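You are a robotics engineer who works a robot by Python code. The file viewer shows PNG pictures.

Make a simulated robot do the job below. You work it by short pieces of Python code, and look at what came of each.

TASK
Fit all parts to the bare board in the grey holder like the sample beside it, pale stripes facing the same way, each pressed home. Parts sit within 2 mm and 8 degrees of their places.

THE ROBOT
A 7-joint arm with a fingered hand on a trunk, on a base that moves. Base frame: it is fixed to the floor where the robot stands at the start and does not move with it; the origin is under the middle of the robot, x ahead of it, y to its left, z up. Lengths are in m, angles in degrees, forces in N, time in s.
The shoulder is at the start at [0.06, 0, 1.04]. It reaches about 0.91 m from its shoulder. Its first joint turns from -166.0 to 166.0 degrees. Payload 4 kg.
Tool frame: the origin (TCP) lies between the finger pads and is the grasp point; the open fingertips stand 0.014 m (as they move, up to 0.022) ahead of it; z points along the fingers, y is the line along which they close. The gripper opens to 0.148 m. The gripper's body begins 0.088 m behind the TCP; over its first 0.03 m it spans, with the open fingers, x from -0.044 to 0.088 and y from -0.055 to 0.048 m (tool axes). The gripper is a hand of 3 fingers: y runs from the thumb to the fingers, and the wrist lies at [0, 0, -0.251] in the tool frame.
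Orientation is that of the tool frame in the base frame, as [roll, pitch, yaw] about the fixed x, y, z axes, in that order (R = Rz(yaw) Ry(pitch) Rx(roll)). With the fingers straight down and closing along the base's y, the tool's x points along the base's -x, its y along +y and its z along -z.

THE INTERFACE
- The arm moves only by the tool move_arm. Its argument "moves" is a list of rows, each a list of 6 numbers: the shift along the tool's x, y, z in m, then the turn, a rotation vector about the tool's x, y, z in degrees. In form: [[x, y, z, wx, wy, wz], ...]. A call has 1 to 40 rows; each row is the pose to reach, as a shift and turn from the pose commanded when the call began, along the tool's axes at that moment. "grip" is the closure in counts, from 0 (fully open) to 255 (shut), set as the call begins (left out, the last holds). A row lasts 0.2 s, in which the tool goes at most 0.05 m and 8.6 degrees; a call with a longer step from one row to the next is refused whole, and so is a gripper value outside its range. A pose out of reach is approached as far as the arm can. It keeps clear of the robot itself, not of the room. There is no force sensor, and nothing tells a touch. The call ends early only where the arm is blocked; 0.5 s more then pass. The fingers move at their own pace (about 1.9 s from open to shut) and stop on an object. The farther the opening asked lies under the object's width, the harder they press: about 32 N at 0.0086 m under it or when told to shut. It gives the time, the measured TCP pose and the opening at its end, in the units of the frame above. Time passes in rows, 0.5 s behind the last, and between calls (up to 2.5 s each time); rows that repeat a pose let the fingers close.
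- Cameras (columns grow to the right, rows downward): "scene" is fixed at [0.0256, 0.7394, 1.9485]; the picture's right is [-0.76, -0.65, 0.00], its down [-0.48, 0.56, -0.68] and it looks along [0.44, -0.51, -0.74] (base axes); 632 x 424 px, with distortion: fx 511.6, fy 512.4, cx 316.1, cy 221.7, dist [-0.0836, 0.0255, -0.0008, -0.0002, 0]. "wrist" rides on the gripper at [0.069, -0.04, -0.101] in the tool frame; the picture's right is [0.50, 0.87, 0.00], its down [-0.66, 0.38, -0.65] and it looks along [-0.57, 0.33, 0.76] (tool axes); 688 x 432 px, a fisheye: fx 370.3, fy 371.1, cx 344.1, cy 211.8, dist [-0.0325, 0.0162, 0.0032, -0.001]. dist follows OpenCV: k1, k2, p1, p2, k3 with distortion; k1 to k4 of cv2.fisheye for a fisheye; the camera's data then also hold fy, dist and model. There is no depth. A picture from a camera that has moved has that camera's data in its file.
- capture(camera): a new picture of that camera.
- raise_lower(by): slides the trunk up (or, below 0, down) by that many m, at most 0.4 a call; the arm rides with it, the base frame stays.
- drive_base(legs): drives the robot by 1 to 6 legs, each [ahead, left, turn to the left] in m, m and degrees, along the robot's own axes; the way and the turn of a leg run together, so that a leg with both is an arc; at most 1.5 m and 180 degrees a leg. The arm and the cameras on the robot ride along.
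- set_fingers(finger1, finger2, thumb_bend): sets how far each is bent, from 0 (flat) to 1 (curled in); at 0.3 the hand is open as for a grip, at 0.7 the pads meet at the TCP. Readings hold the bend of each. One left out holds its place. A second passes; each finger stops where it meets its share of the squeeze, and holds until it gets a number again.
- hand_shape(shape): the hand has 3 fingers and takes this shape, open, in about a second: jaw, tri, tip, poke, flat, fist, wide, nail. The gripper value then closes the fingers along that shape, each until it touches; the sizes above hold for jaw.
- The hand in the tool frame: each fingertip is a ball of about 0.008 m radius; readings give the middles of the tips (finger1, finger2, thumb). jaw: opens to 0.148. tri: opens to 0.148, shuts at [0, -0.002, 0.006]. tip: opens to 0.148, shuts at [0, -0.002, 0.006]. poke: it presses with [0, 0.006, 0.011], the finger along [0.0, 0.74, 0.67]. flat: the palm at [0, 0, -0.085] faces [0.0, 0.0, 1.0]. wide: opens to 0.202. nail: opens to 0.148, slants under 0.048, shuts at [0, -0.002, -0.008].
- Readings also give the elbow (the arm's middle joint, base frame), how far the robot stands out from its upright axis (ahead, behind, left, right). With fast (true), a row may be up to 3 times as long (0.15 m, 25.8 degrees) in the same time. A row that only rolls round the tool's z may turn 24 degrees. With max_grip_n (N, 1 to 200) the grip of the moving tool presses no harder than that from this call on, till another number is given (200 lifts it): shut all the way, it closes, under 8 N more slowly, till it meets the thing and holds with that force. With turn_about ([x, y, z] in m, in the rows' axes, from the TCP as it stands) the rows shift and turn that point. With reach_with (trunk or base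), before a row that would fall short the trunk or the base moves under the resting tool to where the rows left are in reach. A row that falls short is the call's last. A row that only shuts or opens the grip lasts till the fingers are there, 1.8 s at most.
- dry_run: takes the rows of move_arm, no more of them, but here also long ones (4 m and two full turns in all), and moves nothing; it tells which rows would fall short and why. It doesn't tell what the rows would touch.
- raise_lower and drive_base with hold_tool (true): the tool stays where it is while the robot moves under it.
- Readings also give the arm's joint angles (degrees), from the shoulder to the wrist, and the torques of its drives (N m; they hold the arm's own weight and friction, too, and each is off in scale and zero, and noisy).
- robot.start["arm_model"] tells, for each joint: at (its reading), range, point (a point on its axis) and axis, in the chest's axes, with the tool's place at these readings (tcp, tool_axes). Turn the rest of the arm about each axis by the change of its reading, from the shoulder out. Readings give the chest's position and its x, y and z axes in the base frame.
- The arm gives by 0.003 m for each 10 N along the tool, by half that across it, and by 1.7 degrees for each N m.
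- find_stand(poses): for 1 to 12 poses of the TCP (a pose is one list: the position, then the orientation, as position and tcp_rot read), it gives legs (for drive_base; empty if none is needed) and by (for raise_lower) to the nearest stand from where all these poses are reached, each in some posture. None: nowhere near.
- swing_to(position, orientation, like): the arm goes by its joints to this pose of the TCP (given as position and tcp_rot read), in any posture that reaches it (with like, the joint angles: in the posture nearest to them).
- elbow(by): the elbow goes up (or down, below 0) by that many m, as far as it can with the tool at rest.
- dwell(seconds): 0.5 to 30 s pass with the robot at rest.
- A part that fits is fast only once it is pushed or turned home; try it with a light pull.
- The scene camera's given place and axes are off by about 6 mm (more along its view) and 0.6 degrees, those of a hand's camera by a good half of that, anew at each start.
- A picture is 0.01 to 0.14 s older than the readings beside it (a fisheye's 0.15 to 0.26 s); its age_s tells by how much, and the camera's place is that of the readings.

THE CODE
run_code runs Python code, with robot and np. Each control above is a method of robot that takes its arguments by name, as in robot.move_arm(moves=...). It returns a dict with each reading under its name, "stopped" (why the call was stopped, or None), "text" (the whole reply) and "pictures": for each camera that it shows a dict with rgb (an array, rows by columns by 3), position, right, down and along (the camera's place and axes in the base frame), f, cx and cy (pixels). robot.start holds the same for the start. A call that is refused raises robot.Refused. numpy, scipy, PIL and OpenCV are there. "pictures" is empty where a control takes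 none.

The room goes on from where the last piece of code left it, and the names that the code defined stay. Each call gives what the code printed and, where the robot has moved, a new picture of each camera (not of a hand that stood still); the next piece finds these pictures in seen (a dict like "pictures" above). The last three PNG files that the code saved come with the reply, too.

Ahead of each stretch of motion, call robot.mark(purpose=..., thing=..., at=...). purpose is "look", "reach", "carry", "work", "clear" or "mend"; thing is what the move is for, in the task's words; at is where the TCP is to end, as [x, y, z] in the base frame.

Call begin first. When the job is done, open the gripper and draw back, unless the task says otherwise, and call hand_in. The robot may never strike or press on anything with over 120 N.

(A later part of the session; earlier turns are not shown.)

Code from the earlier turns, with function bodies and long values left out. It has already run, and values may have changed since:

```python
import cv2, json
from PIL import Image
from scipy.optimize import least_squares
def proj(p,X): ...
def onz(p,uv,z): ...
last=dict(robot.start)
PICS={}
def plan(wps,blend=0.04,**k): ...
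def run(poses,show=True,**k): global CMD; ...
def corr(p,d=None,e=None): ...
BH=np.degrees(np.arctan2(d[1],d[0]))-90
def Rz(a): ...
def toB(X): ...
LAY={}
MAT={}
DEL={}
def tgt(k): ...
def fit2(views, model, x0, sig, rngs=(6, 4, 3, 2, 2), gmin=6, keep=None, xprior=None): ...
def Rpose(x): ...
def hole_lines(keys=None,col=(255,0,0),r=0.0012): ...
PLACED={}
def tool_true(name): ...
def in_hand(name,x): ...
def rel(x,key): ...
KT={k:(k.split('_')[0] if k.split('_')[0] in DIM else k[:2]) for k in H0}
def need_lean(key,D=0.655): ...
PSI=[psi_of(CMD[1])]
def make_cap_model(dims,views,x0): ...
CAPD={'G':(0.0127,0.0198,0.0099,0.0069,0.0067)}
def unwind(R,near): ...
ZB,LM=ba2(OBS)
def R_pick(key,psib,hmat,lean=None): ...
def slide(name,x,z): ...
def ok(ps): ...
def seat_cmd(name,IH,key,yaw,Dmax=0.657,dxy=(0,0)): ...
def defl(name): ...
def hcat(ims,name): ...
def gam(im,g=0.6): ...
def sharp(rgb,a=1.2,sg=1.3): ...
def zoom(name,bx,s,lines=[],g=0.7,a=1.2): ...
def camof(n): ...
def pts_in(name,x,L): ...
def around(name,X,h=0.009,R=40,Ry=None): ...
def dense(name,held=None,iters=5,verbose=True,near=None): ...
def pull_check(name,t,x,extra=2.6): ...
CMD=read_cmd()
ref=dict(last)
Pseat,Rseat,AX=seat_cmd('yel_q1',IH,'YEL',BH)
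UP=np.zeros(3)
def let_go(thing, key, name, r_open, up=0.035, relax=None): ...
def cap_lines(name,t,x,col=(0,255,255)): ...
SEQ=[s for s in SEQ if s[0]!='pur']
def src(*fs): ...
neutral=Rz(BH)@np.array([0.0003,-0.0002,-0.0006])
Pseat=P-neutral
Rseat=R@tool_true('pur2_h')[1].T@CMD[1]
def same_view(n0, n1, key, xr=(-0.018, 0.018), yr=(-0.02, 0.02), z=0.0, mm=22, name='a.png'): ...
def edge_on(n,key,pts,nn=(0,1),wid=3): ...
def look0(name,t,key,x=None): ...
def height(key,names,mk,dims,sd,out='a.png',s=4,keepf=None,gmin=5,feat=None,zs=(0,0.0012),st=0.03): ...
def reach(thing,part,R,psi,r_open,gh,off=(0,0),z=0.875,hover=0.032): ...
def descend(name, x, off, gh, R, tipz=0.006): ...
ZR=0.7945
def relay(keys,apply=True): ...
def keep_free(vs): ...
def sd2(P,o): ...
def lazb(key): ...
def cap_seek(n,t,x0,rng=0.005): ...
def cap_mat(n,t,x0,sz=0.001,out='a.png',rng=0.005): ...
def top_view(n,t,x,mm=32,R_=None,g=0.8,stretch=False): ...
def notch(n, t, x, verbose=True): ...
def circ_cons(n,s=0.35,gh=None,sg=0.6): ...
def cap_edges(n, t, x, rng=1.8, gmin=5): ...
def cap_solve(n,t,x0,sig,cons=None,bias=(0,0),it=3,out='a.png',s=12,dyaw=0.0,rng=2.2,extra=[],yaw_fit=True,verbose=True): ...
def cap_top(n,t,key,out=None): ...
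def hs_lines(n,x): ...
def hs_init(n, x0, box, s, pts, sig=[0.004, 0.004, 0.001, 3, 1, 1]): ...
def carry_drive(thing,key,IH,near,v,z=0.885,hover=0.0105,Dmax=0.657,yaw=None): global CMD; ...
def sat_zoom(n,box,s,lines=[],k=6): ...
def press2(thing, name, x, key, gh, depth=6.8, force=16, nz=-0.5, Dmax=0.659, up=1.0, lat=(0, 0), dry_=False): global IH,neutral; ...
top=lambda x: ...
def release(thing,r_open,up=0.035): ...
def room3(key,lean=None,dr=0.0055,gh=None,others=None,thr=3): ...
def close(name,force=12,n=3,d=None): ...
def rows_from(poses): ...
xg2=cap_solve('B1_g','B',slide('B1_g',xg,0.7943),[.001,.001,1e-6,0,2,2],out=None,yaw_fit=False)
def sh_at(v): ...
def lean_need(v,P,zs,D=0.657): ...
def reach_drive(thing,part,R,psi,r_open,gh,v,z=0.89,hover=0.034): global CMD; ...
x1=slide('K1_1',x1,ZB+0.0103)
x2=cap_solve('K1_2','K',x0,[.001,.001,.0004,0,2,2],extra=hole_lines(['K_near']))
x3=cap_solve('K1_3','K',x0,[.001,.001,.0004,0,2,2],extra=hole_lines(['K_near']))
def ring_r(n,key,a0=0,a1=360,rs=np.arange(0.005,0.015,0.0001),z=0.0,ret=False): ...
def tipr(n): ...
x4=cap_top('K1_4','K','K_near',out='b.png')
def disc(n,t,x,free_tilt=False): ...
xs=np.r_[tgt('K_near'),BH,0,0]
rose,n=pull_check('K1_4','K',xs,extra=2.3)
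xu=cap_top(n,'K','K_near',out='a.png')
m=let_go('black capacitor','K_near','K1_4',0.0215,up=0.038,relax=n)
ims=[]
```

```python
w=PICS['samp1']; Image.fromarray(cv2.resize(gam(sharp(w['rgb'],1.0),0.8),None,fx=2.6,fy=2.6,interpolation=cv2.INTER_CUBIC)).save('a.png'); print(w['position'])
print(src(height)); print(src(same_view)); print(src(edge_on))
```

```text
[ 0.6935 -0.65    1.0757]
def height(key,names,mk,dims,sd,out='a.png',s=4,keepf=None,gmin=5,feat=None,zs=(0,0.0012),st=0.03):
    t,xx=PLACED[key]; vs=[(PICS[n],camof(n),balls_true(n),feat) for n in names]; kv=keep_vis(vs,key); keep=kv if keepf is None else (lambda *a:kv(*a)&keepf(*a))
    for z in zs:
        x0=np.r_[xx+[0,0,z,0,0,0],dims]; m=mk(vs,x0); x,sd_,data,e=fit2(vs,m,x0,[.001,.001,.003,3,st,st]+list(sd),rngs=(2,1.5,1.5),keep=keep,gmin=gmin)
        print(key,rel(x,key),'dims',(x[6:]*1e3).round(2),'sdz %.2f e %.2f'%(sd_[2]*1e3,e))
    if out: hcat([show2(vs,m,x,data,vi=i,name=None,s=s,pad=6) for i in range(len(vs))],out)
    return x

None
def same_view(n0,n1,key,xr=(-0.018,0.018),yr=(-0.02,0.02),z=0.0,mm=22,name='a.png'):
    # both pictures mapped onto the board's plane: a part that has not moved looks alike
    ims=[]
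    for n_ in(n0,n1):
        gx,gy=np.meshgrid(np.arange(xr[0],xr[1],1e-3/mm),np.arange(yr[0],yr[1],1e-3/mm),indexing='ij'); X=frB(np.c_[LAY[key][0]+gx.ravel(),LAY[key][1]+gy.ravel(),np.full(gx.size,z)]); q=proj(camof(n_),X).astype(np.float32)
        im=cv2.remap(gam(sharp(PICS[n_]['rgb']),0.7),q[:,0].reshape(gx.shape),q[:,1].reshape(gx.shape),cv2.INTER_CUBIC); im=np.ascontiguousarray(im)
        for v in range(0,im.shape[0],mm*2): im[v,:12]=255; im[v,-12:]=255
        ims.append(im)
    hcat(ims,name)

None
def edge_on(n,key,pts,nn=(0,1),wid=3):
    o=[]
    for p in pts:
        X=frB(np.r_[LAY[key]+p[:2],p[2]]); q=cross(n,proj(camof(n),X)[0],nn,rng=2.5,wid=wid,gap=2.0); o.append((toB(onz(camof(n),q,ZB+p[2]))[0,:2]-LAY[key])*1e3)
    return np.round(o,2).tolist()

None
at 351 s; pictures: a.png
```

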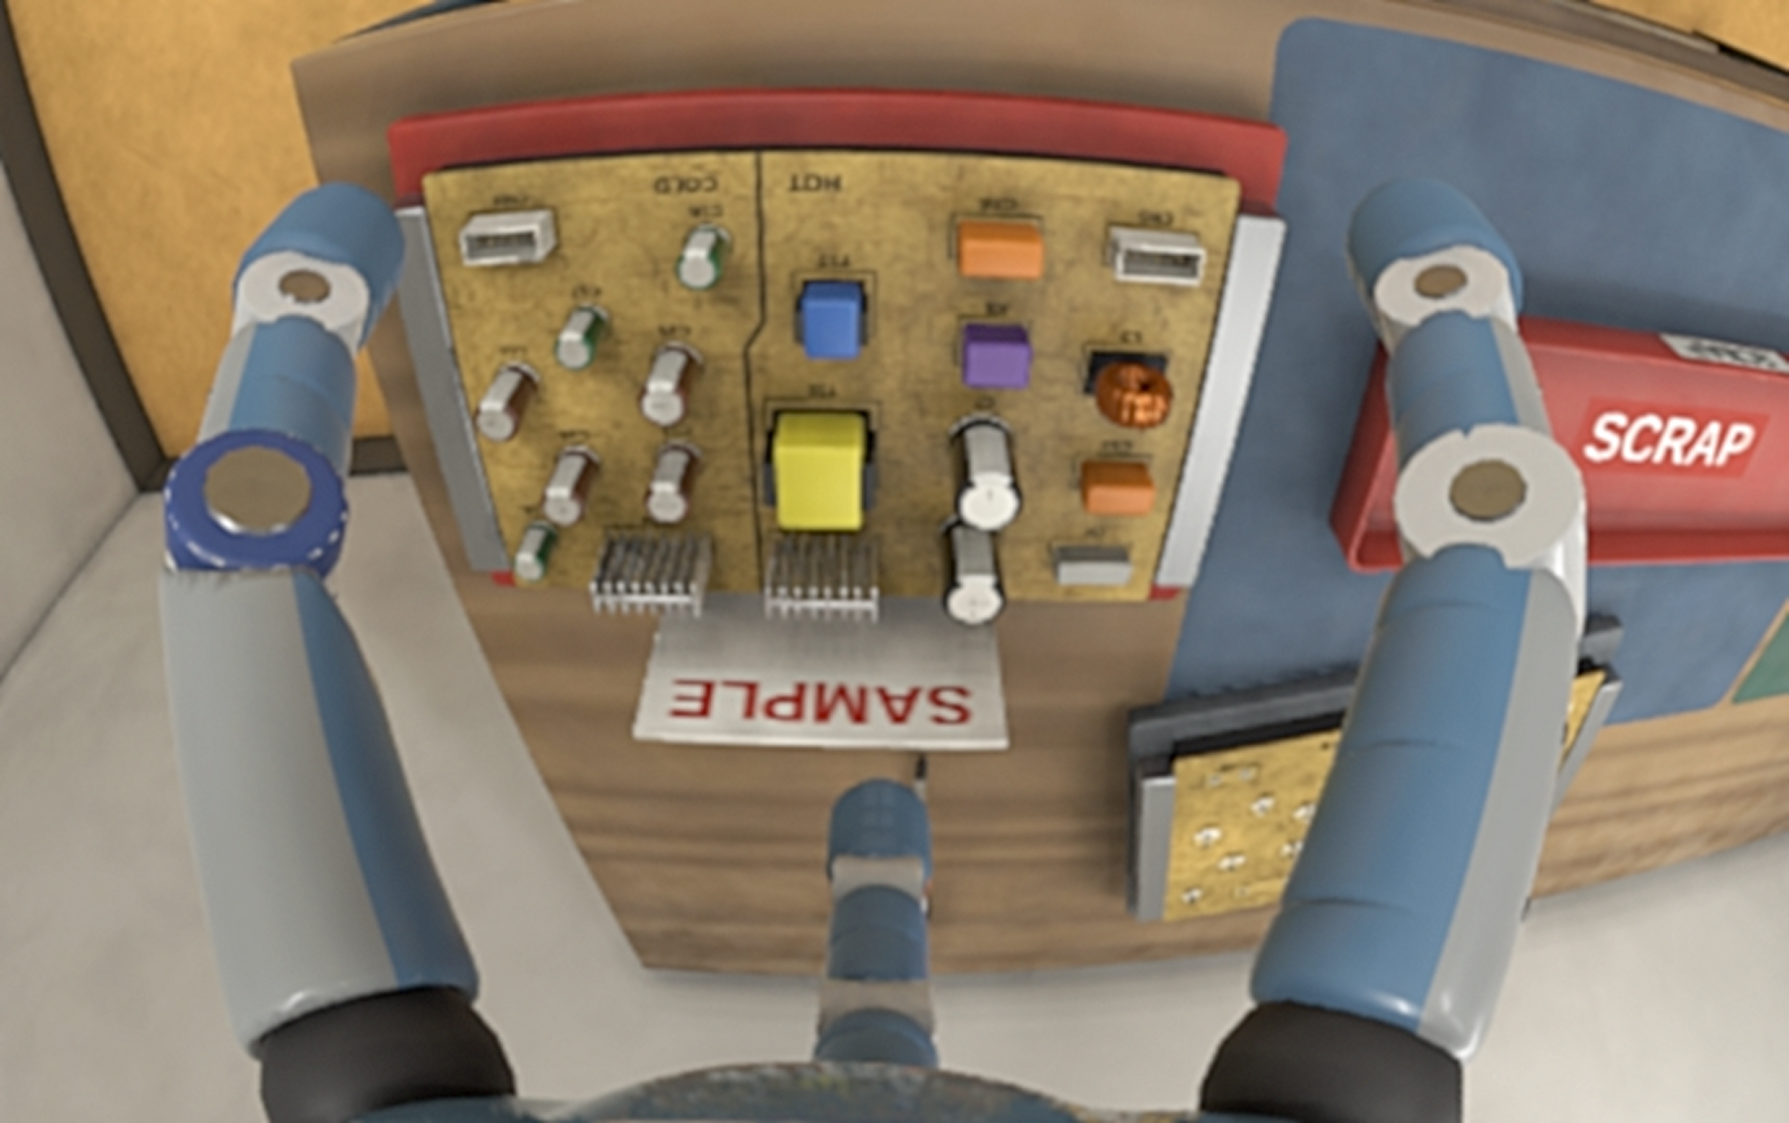

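```python
pts={'K_near':(990,500),'K_far':(975,598),'B_a':(668,503),'B_b':(563,507),'B_c':(664,405),'B_d':(497,422),'G_near':(698,270),'G_mid':(574,352),'G_far':(530,567)}
Xb=np.array([tgt(k)+[0,0,CAPD[k[0]][1]] for k in pts]); qs=(np.array(list(pts.values()))+0.5)/2.6-0.5
w0=PICS['samp1']
def moved(v):
    w=dict(w0); D=Rz(v[3]); c=np.array([0.85,-0.62,0.808]); w['position']=D@(w0['position']-c)+tgt('YEL')+v[:3]
    for k in('right','down','along'): w[k]=D@w0[k]
    return w
s_=least_squares(lambda v:(proj(corr(moved(v)),Xb)-qs).ravel(),[0,0,0,10],x_scale=[.01,.01,.01,1]); print(s_.x,s_.fun.round(1))
PICS['smp_r']=moved(s_.x); DEL['smp_r']=np.zeros(6)
PL0=dict(PLACED)
for k in LAY: PLACED.setdefault(k,(KT[k],np.r_[tgt(k),BH,0,0]))
try:
    for _ in range(3): dense('smp_r')
finally:
    PLACED.clear(); PLACED.update(PL0)
ims=[]
for k in pts:
    t_=k[0]; x_=cap_seek('smp_r',t_,np.r_[tgt(k),BH,0,0],0.002); y,sd=disc('smp_r',t_,x_); y=slide('smp_r',y,ZB); top=y[:3]+[0,0,CAPD[t_][1]]
    c=camof('smp_r'); y0,_=disc('smp_r',t_,x_); tp=onz(c,proj(c,y0[:3]+[0,0,CAPD[t_][1]])[0],ZB+CAPD[t_][1])[0]; dv=(toB(tp)[0]-toB(c['position'])[0]); 
    off=(toB(tp)[0,:2]-LAY[k])*1e3; u=dv[:2]/np.linalg.norm(dv[:2]); print(k,off.round(2),'as height %.2f'%(off@u/(np.linalg.norm(dv[:2])/-dv[2])),'across %.2f'%(off@[-u[1],u[0]]))
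    if k in('K_near','K_far','B_c','G_near'): ims.append(zoom('smp_r',around('smp_r',tgt(k),CAPD[t_][1]/2,22,32),10,cap_lines('smp_r',t_,np.r_[tgt(k),BH,0,0])))
hcat(ims,'a.png')
```

```text
[-0.0139 -0.0153 -0.0005 11.9777] [-0.4  0.6  0.3  0.4  0.1 -0.2  0.4 -0.3 -0.1 -0.6  0.   0.1 -0.4 -0.1 -0.1 -0.   0.3  0.2]
smp_r dense n 75597 corr 0.83 del [-0.85 -0.92  0.95 -0.19  4.12 -3.69] last step 0.04
smp_r dense n 75642 corr 0.82 del [-0.81 -0.93  0.94 -0.23  3.9  -3.61] last step 0.03
smp_r dense n 75720 corr 0.82 del [-0.81 -0.93  0.94 -0.23  3.91 -3.61] last step 0.03
K_near [0.36 0.07] as height 0.47 across 0.00
K_far [ 0.48 -0.08] as height 0.49 across -0.15
B_a [ 0.54 -0.19] as height 0.69 across 0.01
B_b [ 0.5  -0.28] as height 0.63 across -0.00
B_c [ 0.29 -0.15] as height 0.48 across -0.02
B_d [-0.07 -0.14] as height 0.03 across -0.16
G_near [0.05 0.12] as height -0.02 across 0.12
G_mid [-0.03  0.15] as height -0.16 across 0.11
G_far [-0.2  -0.21] as height -0.07 across -0.28
at 351 s; pictures: a.png
```

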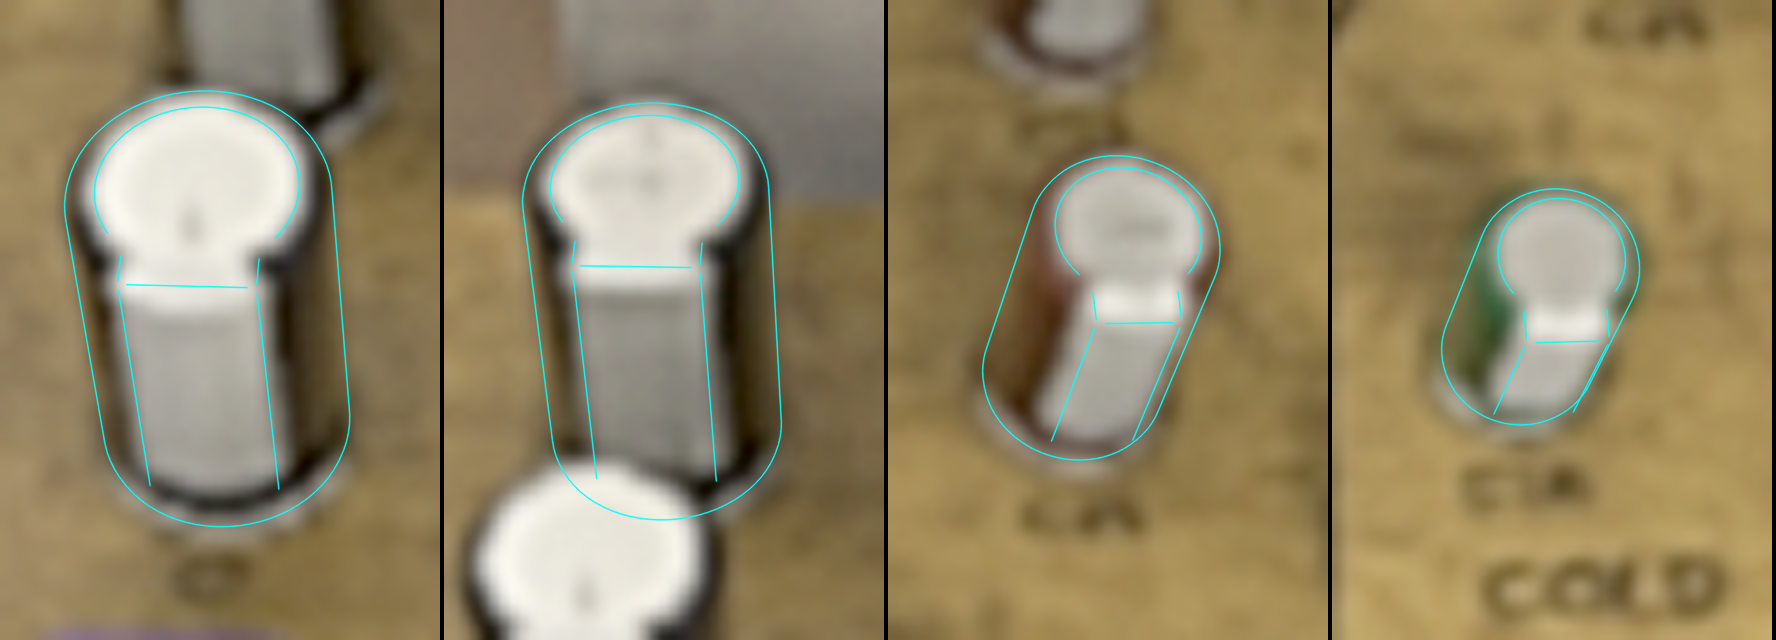

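```python
def top_ray(n,key):
    t_=key[0]; x_=cap_seek(n,t_,np.r_[tgt(key),BH,0,0],0.0018); y,sd=disc(n,t_,x_); c=camof(n); hh=CAPD[t_][1]
    tp=onz(c,proj(c,y[:3]+[0,0,hh])[0],ZB+hh)[0]; dv=toB(tp)[0]-toB(c['position'])[0]; return (toB(tp)[0,:2]-LAY[key])*1e3,dv[:2]/-dv[2],y
MAT['B4'][:2]=[0.4585,0.3855]; MAT['B3'][:2]=[0.4955,0.322]; MAT['B2'][:2]=[0.520,0.2605]
print(need_lean('B_b'),PSI); room3('B_b',gh=0.0205,lean=6)
Rb=R_pick('B_b',-215,202,lean=6); psiB=unwind(Rb,-13); print(psiB)
reach('brown capacitor','B4',Rb,psiB,0.022,0.0205,z=0.89,hover=0.03)
xh=cap_solve('B4_h','B',cap_seek('B4_h','B',np.r_[MAT['B4'][:2],ZR,202,0,0],0.007),[.002,.002,1e-6,0,.3,.3])
```

```text
(np.float64(5.8407916913240925), np.float64(9.229739921321027)) [np.float64(-13.800315125106902)]
B_b -225:3.1 -220:4.7 -215:6.4 -210:4.4
-13.068882193838524
t 355.8 pos [0.4586, 0.385, 0.8509] rot [-178.5, -5.9, 166.8] gap 0.0269 stopped None 
  q [-54.3, 69.3, -9.8, 31.7, 15.1, 81.4, -6.1] base [0.2558, -0.2664, 22.4] chest [0.2552, -0.2645, 1.0386]
B4_h cam in cmd frame [ 0.0682 -0.0393 -0.1006]
B4_h notch centre, width [[0.0, 6.35, 1.2, -1.1], [-0.5, 6.65, 1.38, -1.33]]
B4_h [  0.4556   0.3874   0.7945 203.5     -0.2406   1.113 ] sd [0.07 0.1  0.  ] [0.3 0.2] edges (n, bias, sd) [(30, 0.1, 0.16), (19, 0.09, 0.24)] in tool [-1.6  1.7 56.4]
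tips in part [[7.1, -16.9, 52.5], [-22.5, 4.6, 48.7], [11.1, 19.6, 51.1]]
at 356 s; pictures: scene, wrist, a.png
```

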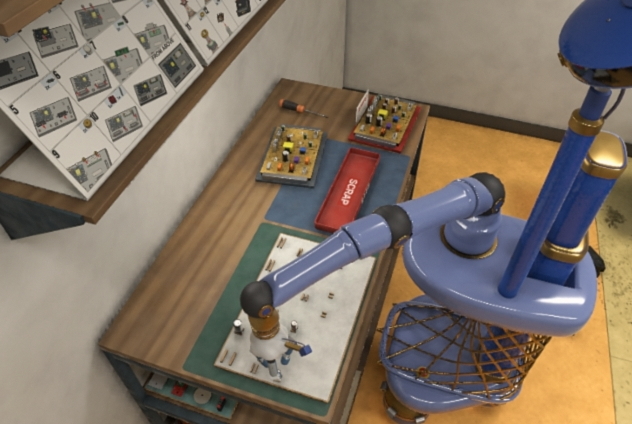

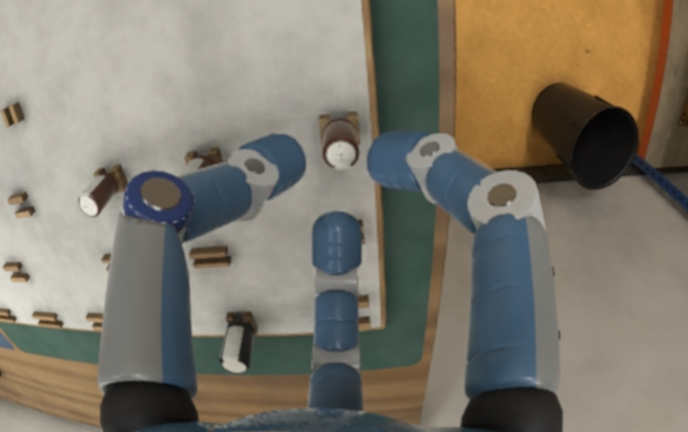

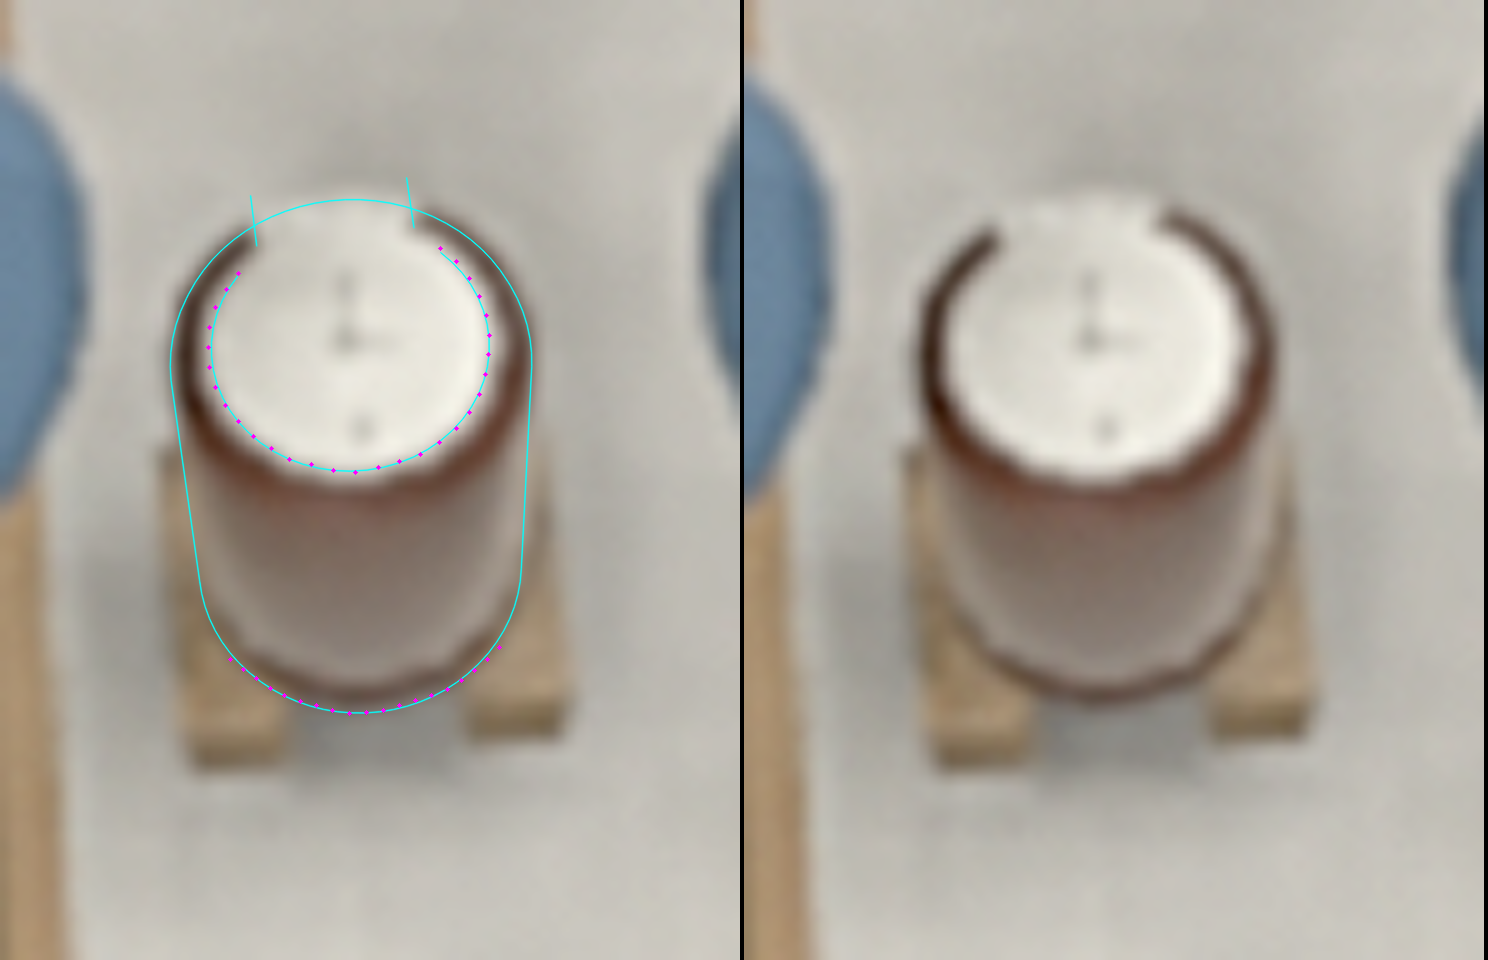

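```python
descend('B4_h',np.r_[xh[:3]+Rpose(xh)[:,2]*[1,1,0]*0.012,xh[3:]],(0,0),0.0205,Rb)
xg=cap_solve('B4_g','B',cap_seek('B4_g','B',xh,0.002),[.002,.002,.0005,0,1,1])
for n_,x_ in [('B4_h',xh),('B4_g',xg),('B1_h',xg2),('B1_g',xg2)]:
    x_=cap_seek(n_,'B',np.r_[x_[:2],ZR,x_[3],0,0],0.002); vs=[(PICS[n_],camof(n_),None,None)]; x0=np.r_[x_,CAPD['B']]
    xf,sd,data,md=fit2(vs,make_cap_model(None,vs,x0),x0,[.002,.002,0,0,0,0,.001,.002,.001,0,0],rngs=(2,1.5,1.5),keep=keep_free(vs))
    c=camof(n_)['position']-xf[:3]; print(n_,xf[:2],(xf[6:9]*1e3).round(2),(sd[6:9]*1e3).round(2),'incl %.0f'%np.degrees(np.arctan2(np.hypot(*c[:2]),c[2])))
```

```text
correction mm [ -3.2   1.3 -29.8]
B4_g cam in cmd frame [ 0.0676 -0.0402 -0.1008]
B4_g notch centre, width [[0.25, 6.5, 1.32, -0.96], [0.0, 6.75, 1.51, -1.2]]
B4_g [  0.4552   0.3869   0.7949 202.      -0.1307   0.5035] sd [0.2  0.11 0.44] [0.2 0.2] edges (n, bias, sd) [(30, 0.03, 0.14), (19, 0.03, 0.27)] in tool [-1.3  0.5 26.1]
tips in part [[8.8, -18.5, 22.6], [-21.4, 2.2, 18.3], [11.8, 18.1, 21.0]]
B4_h [0.4559 0.3874] [16.03 25.1  12.  ] [0.11 0.29 0.08] incl 22
B4_g [0.4556 0.387 ] [15.99 24.5  11.98] [0.09 0.19 0.07] incl 27
B1_h [0.5857 0.1087] [15.84 24.85 12.03] [0.11 0.29 0.09] incl 24
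B1_g [0.5863 0.1082] [15.92 24.61 12.04] [0.09 0.18 0.07] incl 29
at 357 s; pictures: scene, wrist, a.png
```

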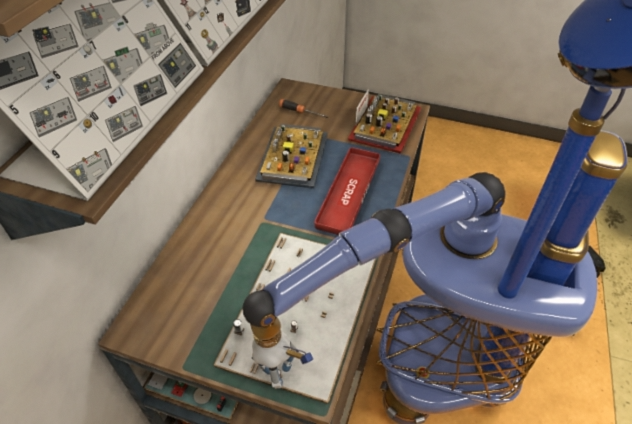

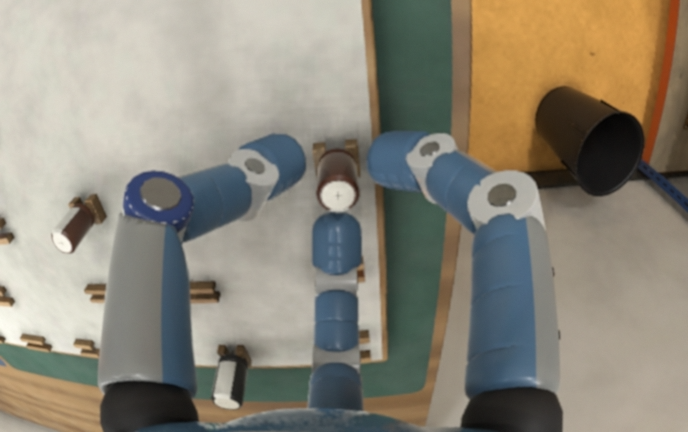

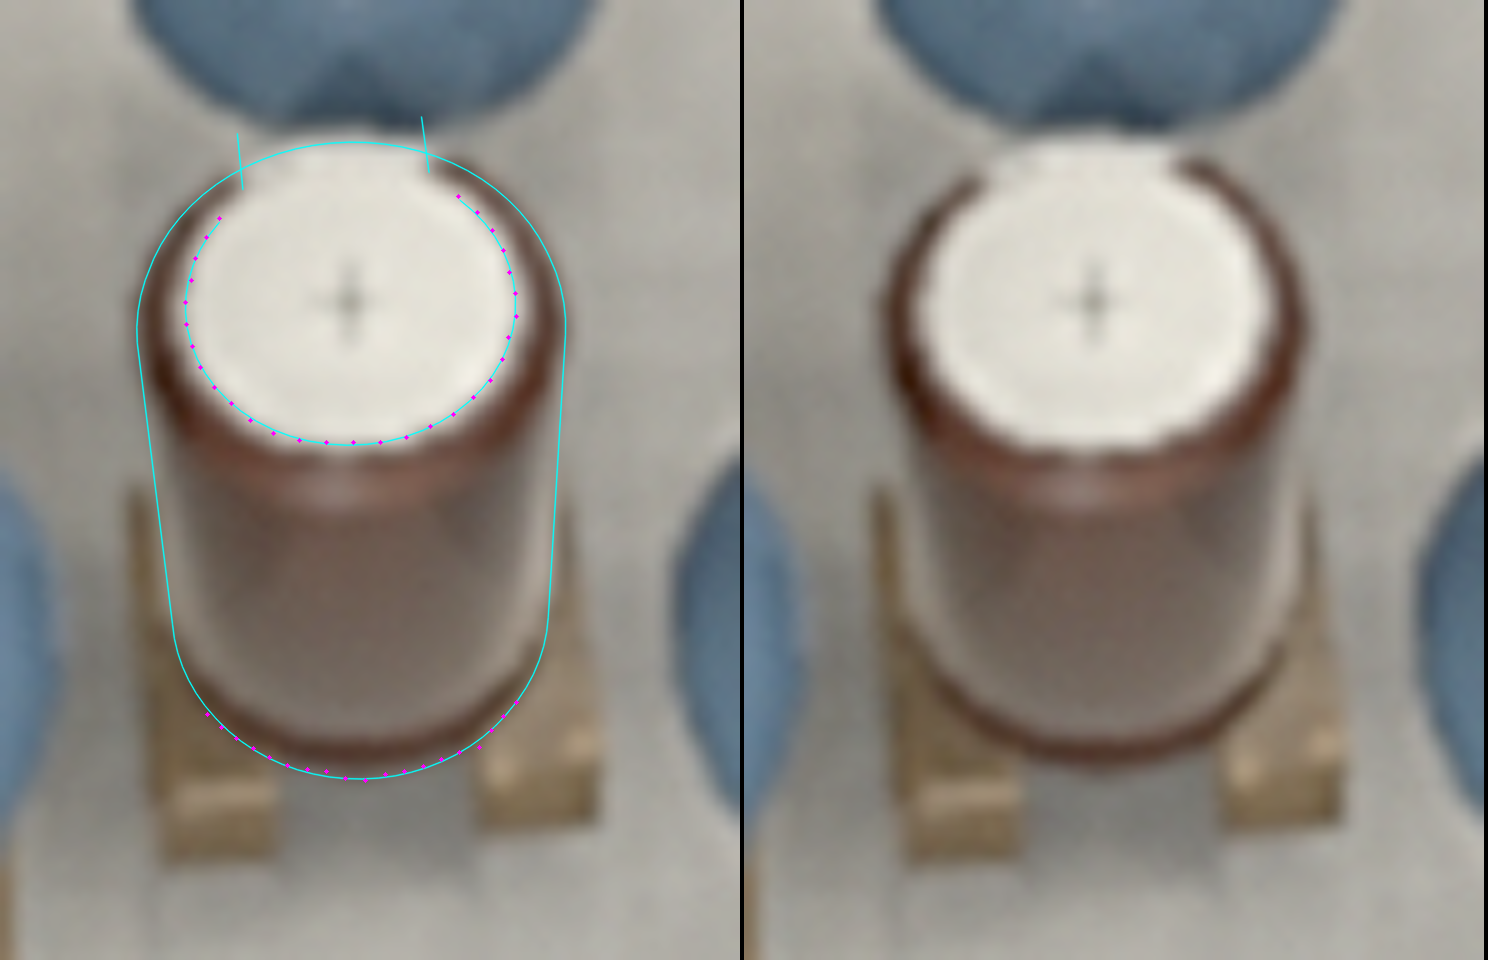

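```python
CAPD['B']=(0.0158,0.0246,0.0120,0.0069,0.0083)
close('B4_c',force=12)
xc=cap_solve('B4_c','B',cap_seek('B4_c','B',xg,0.002),[.002,.002,.0005,0,3,3],cons=circ_cons('B4_c',0.6))
```

```text
t 358.6 pos [0.4561, 0.3862, 0.8203] rot [-178.6, -5.9, 166.8] gap 0.0117 stopped None 
  q [-54.7, 70.7, -9.4, 33.9, 15.1, 77.7, -6.3] base [0.2558, -0.2664, 22.4] chest [0.2552, -0.2645, 1.0386]
B4_c cam in cmd frame [ 0.0676 -0.0402 -0.1009]
[[0.0128, 0.007, 0.0047], [-0.0102, 0.0054, 0.0062], [-0.0003, -0.0134, 0.0051]]
B4_c notch centre, width [[-0.25, 6.55, 1.13, -0.84], [0.25, 6.85, 1.1, -0.93]]
B4_c [  0.4536   0.3868   0.7956 197.625   -0.3847   3.0021] sd [0.2  0.12 0.43] [0.3 0.3] edges (n, bias, sd) [(30, 0.03, 0.1), (18, -0.05, 0.42)] in tool [ 0.3  0.  25.7]
tips in part [[6.1, -11.9, 21.6], [-12.7, 1.2, 18.9], [5.3, 12.3, 20.6]]
at 359 s; pictures: scene, wrist, a.png
```

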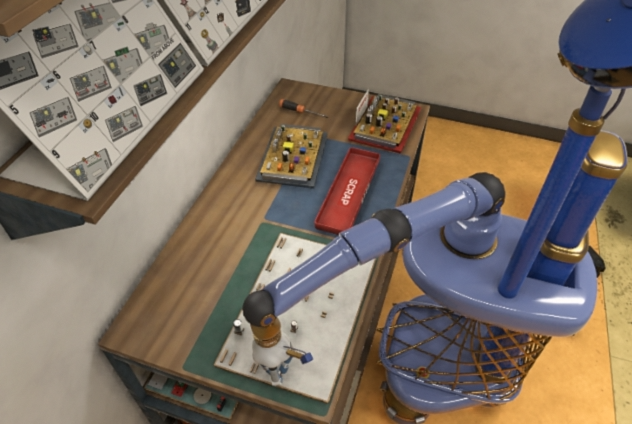

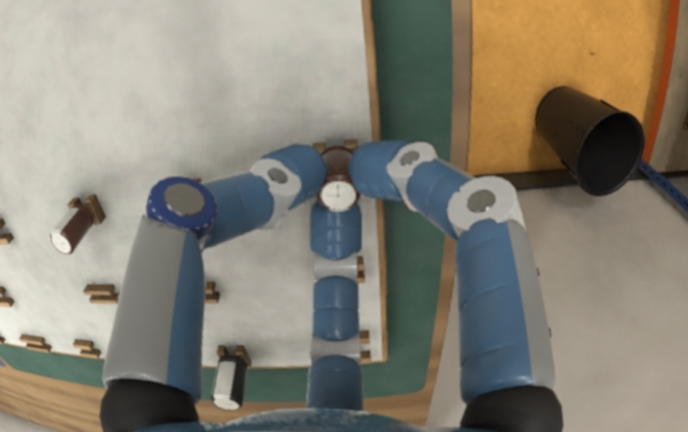

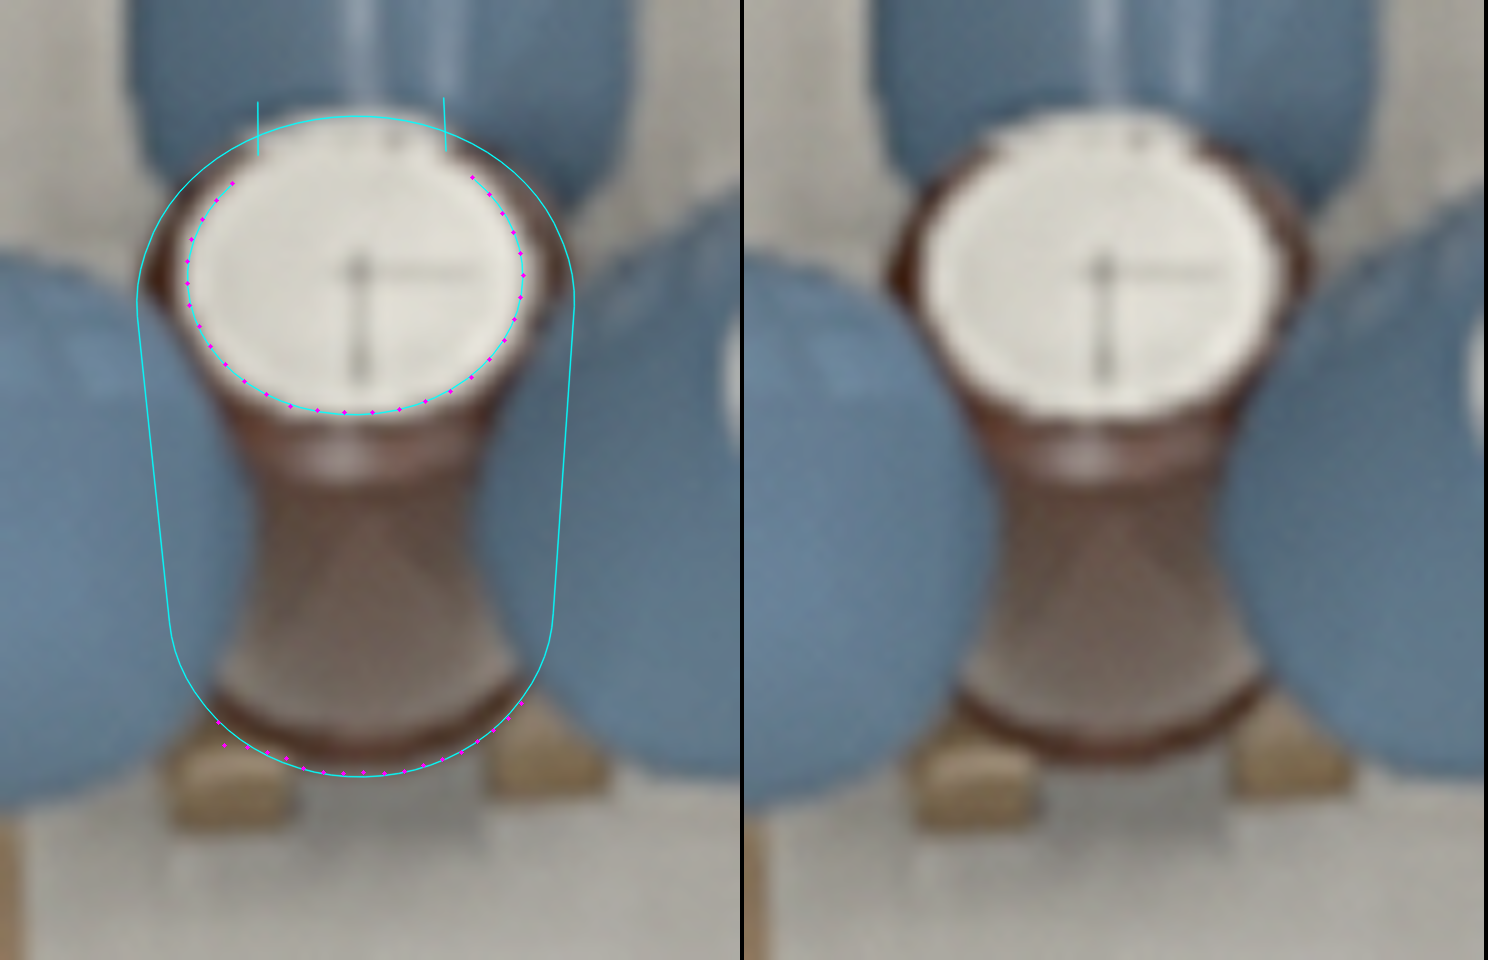

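```python
xc=slide('B4_c',xc,0.7953); IH=in_hand('B4_c',xc); SEQ.append(('B4','B_b'))
carry_drive('brown capacitor','B_b',IH,-184,-0.531,z=0.89,Dmax=0.658)
x0=look0('B4_1','B','B_b')
x1=cap_solve('B4_1','B',x0,[.001,.001,.0004,0,2,2],cons=circ_cons('B4_1',0.6),extra=hole_lines(['B_b'])); print(rel(x1,'B_b'))
```

```text
tilt 3.5 lean 6.6
t 365.9 pos [1.05, -0.3078, 0.8907] rot [-179.2, -6.6, 0.6] gap 0.0121 stopped None 
  q [1.7, 69.1, -44.8, 33.5, 42.3, 79.5, 87.3] base [0.3306, -0.439, 22.6] chest [0.3295, -0.4401, 1.0383]
base uv [ 0.1341 -0.5332  1.0383] 22.767509166222002 [0.809, 0.291, 0.335, 0.287]
cmd [ 1.0492 -0.3089  0.8905] res 0.0004 vs CMD mm [-0.4  -0.62  0.54] [-0.11 -0.01 -0.08]
tilt 1.8
t 367.1 pos [1.0525, -0.3066, 0.8432] rot [-179.6, -4.9, 0.6] gap 0.0121 stopped None 
  q [3.7, 74.9, -43.4, 28.4, 42.3, 79.1, 89.2] base [0.3304, -0.4386, 22.6] chest [0.3294, -0.4398, 1.0383]
B4_1 cam in cmd frame [ 0.0691 -0.0398 -0.1007]
B4_1 dense n 46127 corr 0.88 del [-1.45  0.77 -1.86  0.71 -0.84  0.16] last step 0.00
pred off mm [ 0.51  0.64 12.43] yaw -0.0 tilt [-0.8 -1.7]  tool-cmd mm [0.8  0.58 1.93] [[0.0128, 0.007, 0.0047], [-0.0102, 0.0054, 0.0062], [-0.0003, -0.0134, 0.0051]]
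B4_1 notch centre, width [[0.0, 6.4, 0.97, -1.43], [0.0, 6.8, 1.07, -1.48]]
B4_1 [ 1.0554 -0.3061  0.8208 30.1401  0.0163 -2.9767] sd [0.16 0.13 0.37] [0.2 0.2] edges (n, bias, sd) [(30, 0.03, 0.12), (19, 0.04, 0.38)] in tool [ 0.9  0.1 25.7]
tips in part [[6.2, -11.6, 21.3], [-13.0, 1.1, 19.0], [4.9, 12.6, 20.6]]
off mm [ 1.15  0.24 12.79] yaw -1.1 tilt [-1.5 -2.6]
at 367 s; pictures: scene, wrist, a.png
```

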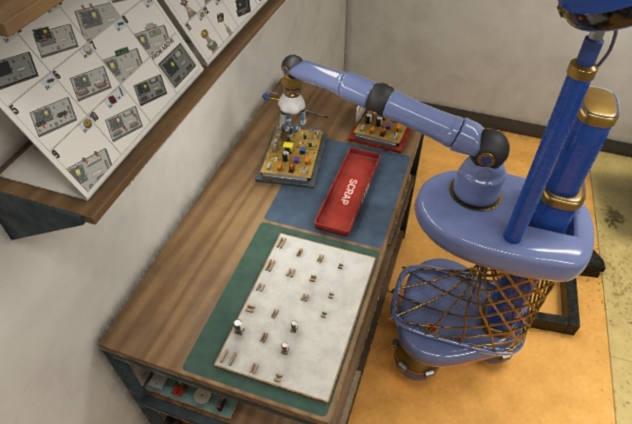

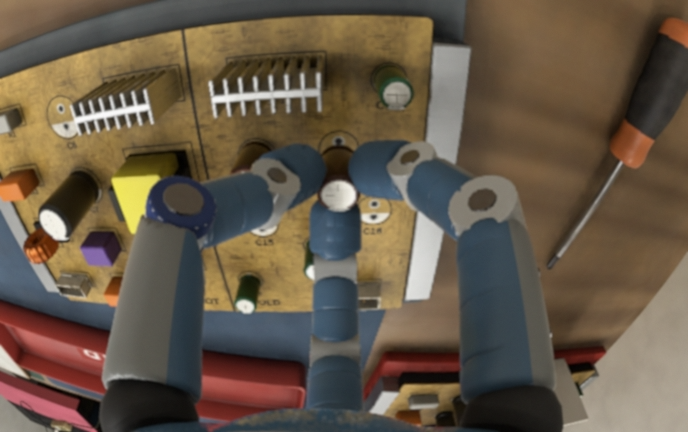

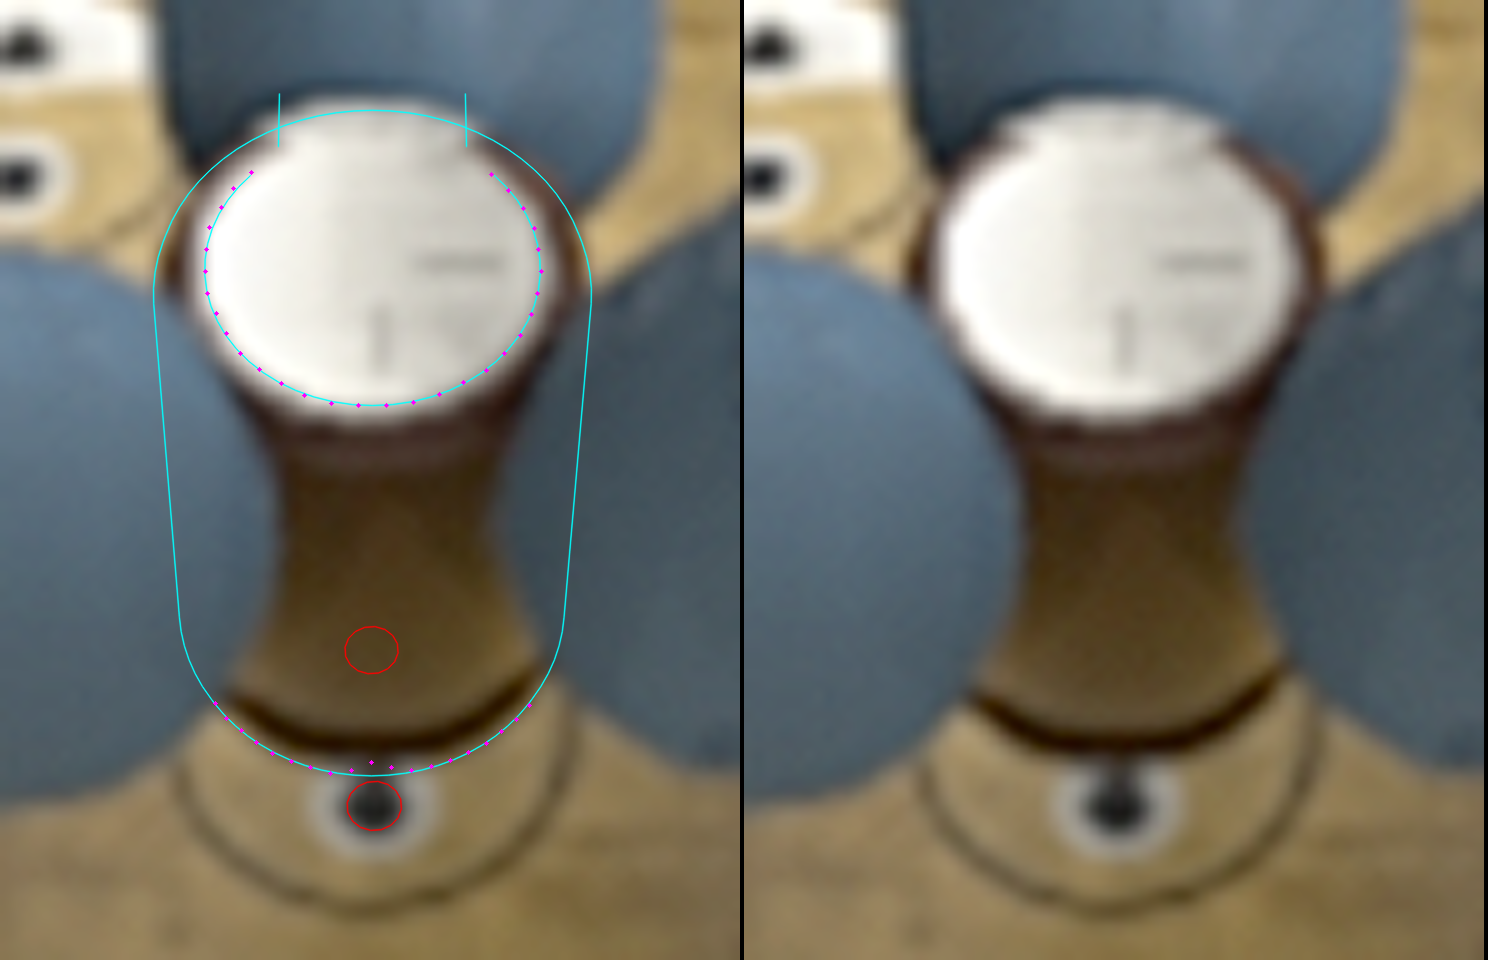

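```python
def start_pins2(name,x,key,gh,Dmax=0.659,dxy=(0,0),zend=2.0,nz=-0.6):
    global IH,ref,neutral,Pseat,Rseat,AX,UP
    IH=in_hand(name,x); ref=dict(last); neutral=tool_true(name)[0]-CMD[0]; lag=neutral[2]-nz*1e-3; neutral[2]=nz*1e-3; z0=min(0.008,max(x[2]-ZB-lag,0.0066))
    Pseat,Rseat,AX=seat_cmd(name,IH,key,BH,Dmax,dxy); Pseat=Pseat+[0,0,lag]; UP=-AX*[1,1,0]*gh
    ps=plan([(Pseat+AX*z0,Rseat)],step=0.004,ang=2.5,first=0.8,lastf=0.8)+[(Pseat+AX*z*1e-3+UP*f,Rseat) for z,f in((6,0),(4,0),(zend+0.3,0.3),(zend,0.4))]; ok(ps); return run(ps)
x1=slide('B4_1',x1,x1[2]-0.0003)
start_pins2('B4_1',x1,'B_b',0.020,dxy=(-0.0002,0))
x0=look0('B4_2','B','B_b'); defl('B4_2')
x2=cap_solve('B4_2','B',x0,[.001,.001,.0004,0,2,2],cons=circ_cons('B4_2',0.6),extra=hole_lines(['B_b'])); print(rel(x2,'B_b'))
```

```text
part tilt for reach 2.3 hand lean 4.3
t 368.6 pos [1.051, -0.307, 0.8381] rot [-178.7, -4.4, 1.6] gap 0.0125 stopped None 
  q [4.6, 75.7, -42.7, 27.2, 42.7, 79.5, 88.1] base [0.3304, -0.4387, 22.6] chest [0.3284, -0.4395, 1.0378]
B4_2 cam in cmd frame [ 0.069  -0.0404 -0.1031]
B4_2 dense n 43972 corr 0.87 del [ 0.16  0.33  0.96  0.67 -0.49 -0.28] last step 0.00
pred off mm [-0.46 -0.21  3.94] yaw -0.2 tilt [-0.5 -2.5]  tool-cmd mm [0.16 0.3  1.33] [[0.012, 0.0063, 0.0049], [-0.0104, 0.0051, 0.0057], [-0.0003, -0.0134, 0.0051]]
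defl [-0.64 -0.27  1.93] F [ 0.1 -0.2 -5.2]
B4_2 TCP over board 29.8 tip centres [25.7 23.2 25. ]
B4_2 notch centre, width [[0.0, 6.79, 0.85, -0.71], [0.0, 6.8, 1.03, -1.01]]
B4_2 [ 1.0541 -0.3072  0.8126 31.126   1.6106 -2.3175] sd [0.19 0.14 0.43] [0.2 0.3] edges (n, bias, sd) [(30, 0.08, 0.15), (18, -0.04, 0.44)] in tool [ 0.7  0.  25.4]
tips in part [[6.2, -10.5, 20.9], [-12.7, 1.5, 19.3], [5.2, 12.6, 20.1]]
off mm [-0.51 -0.03  4.54] yaw -0.2 tilt [ 0.2 -2.8]
at 369 s; pictures: scene, wrist, a.png
```

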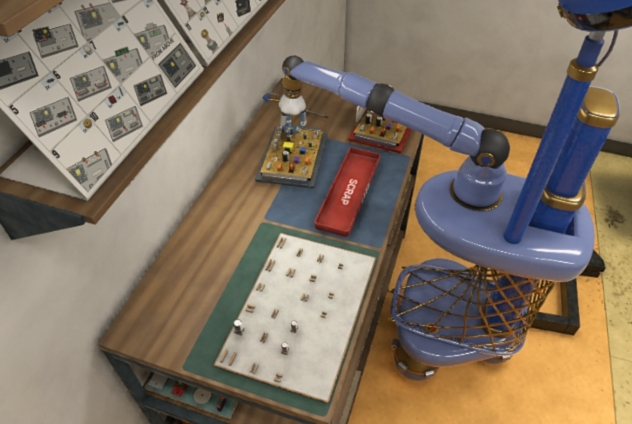

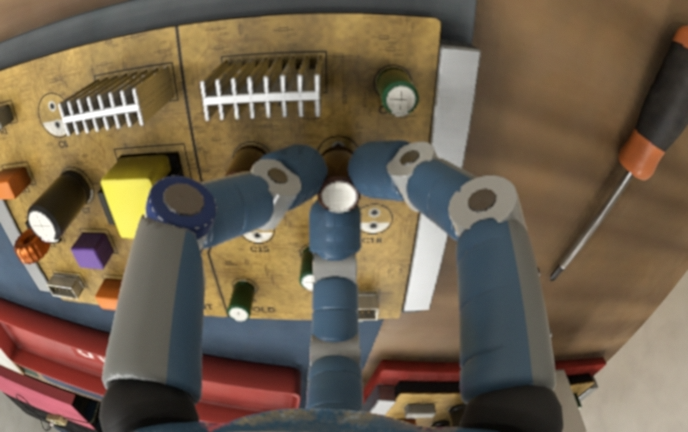

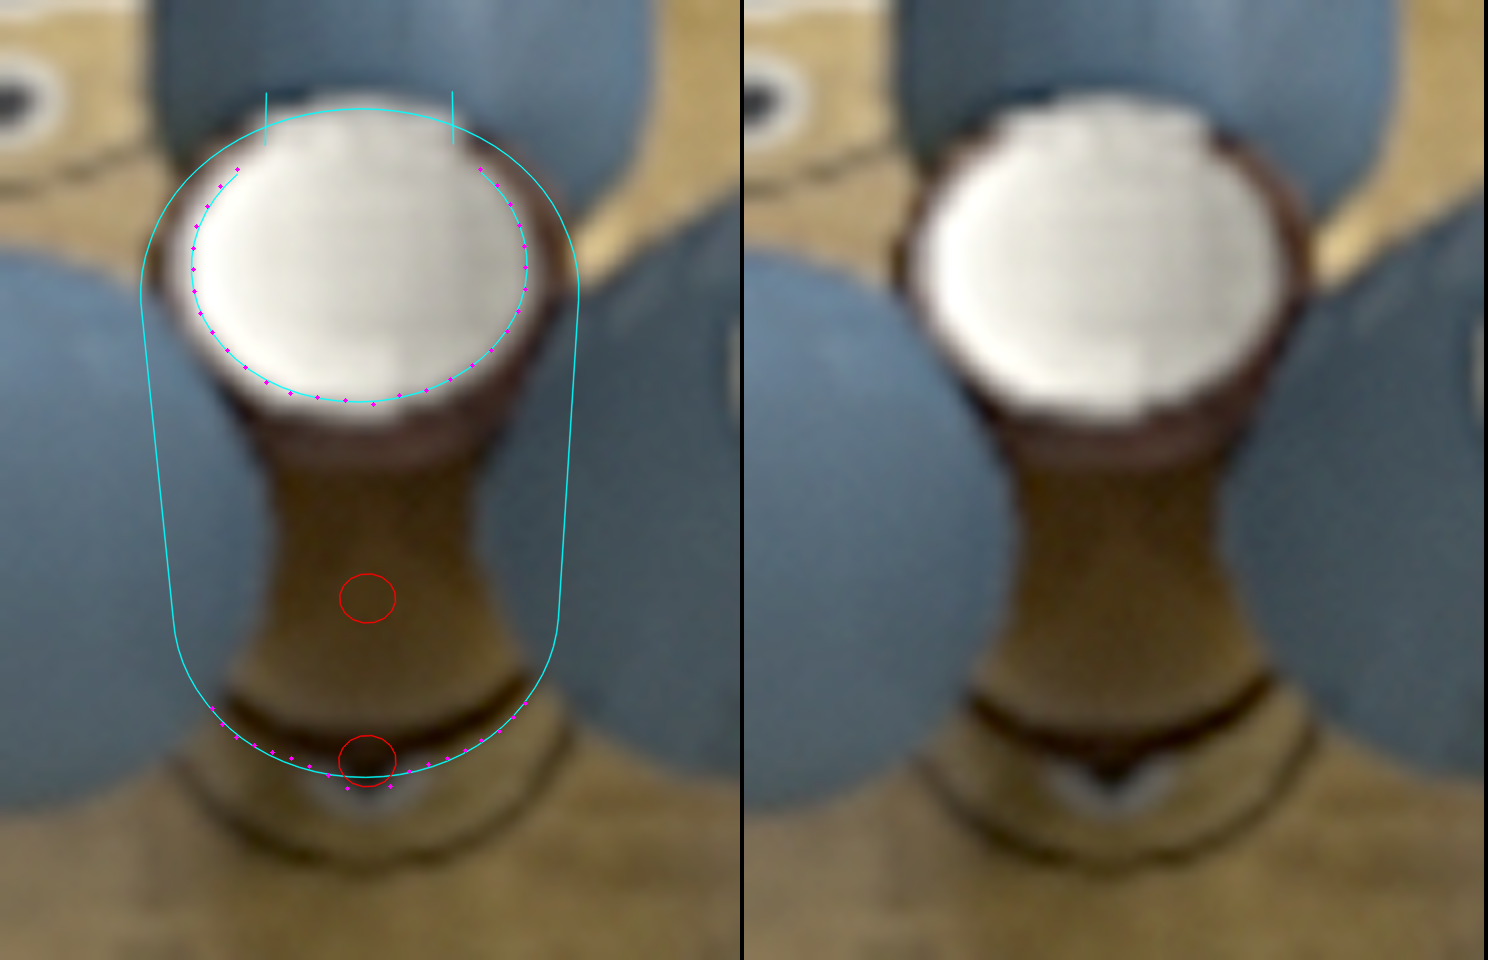

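```python
neutral[:2]=(Rz(BH)@[0.00015,0.0003,0])[:2]
press2('brown capacitor','B4_2',slide('B4_2',x2,ZB+0.0043),'B_b',0.020,depth=7.2,force=18,lat=(-0.0001,0.0),Dmax=0.660)
x0=look0('B4_3','B','B_b'); defl('B4_3')
x3=cap_top('B4_3','B','B_b',out='a.png'); print(in_hand('B4_3',x3)[0]*1e3, x3[4:])
for n_ in('B4_2','B4_3'): print(top_ray(n_,'K_near')[:2])
```

```text
left to the fingers 2.8 deg; turn 1.2; shift [ 1.56  0.21 -9.68]
t 369.8 pos [1.0522, -0.3061, 0.8336] rot [-180.0, -5.1, 1.6] gap 0.0129 stopped None 
  q [3.9, 76.2, -43.1, 27.6, 42.0, 78.4, 88.6] base [0.3304, -0.4386, 22.6] chest [0.3286, -0.4404, 1.0381]
B4_3 cam in cmd frame [ 0.0684 -0.0401 -0.1066]
B4_3 dense n 42173 corr 0.88 del [-0.39  0.53 -0.1  -0.08 -0.4   0.59] last step 0.01
pred off mm [ 0.51  0.25 -1.11] yaw -0.2 tilt [-1.2 -2.6]  tool-cmd mm [-0.17  0.98  5.68] [[0.012, 0.0063, 0.0049], [-0.0095, 0.006, 0.0046], [-0.0003, -0.0127, 0.0054]]
defl [-0.32  0.68  6.18] F [  0.8  -1.8 -13.2]
B4_3 TCP over board 24.3 tip centres [20.5 18.9 18.9]
B4_3 foot [-0.23  0.33] top [-0.31  0.85]
[-0.0081  0.412  24.4271] [-0.9454 -0.7973]
(array([-0.2617,  0.9867]), array([-0.7906,  1.3366]))
(array([-0.3235,  1.0322]), array([-0.8519,  1.3793]))
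at 370 s; pictures: scene, wrist, a.png
```

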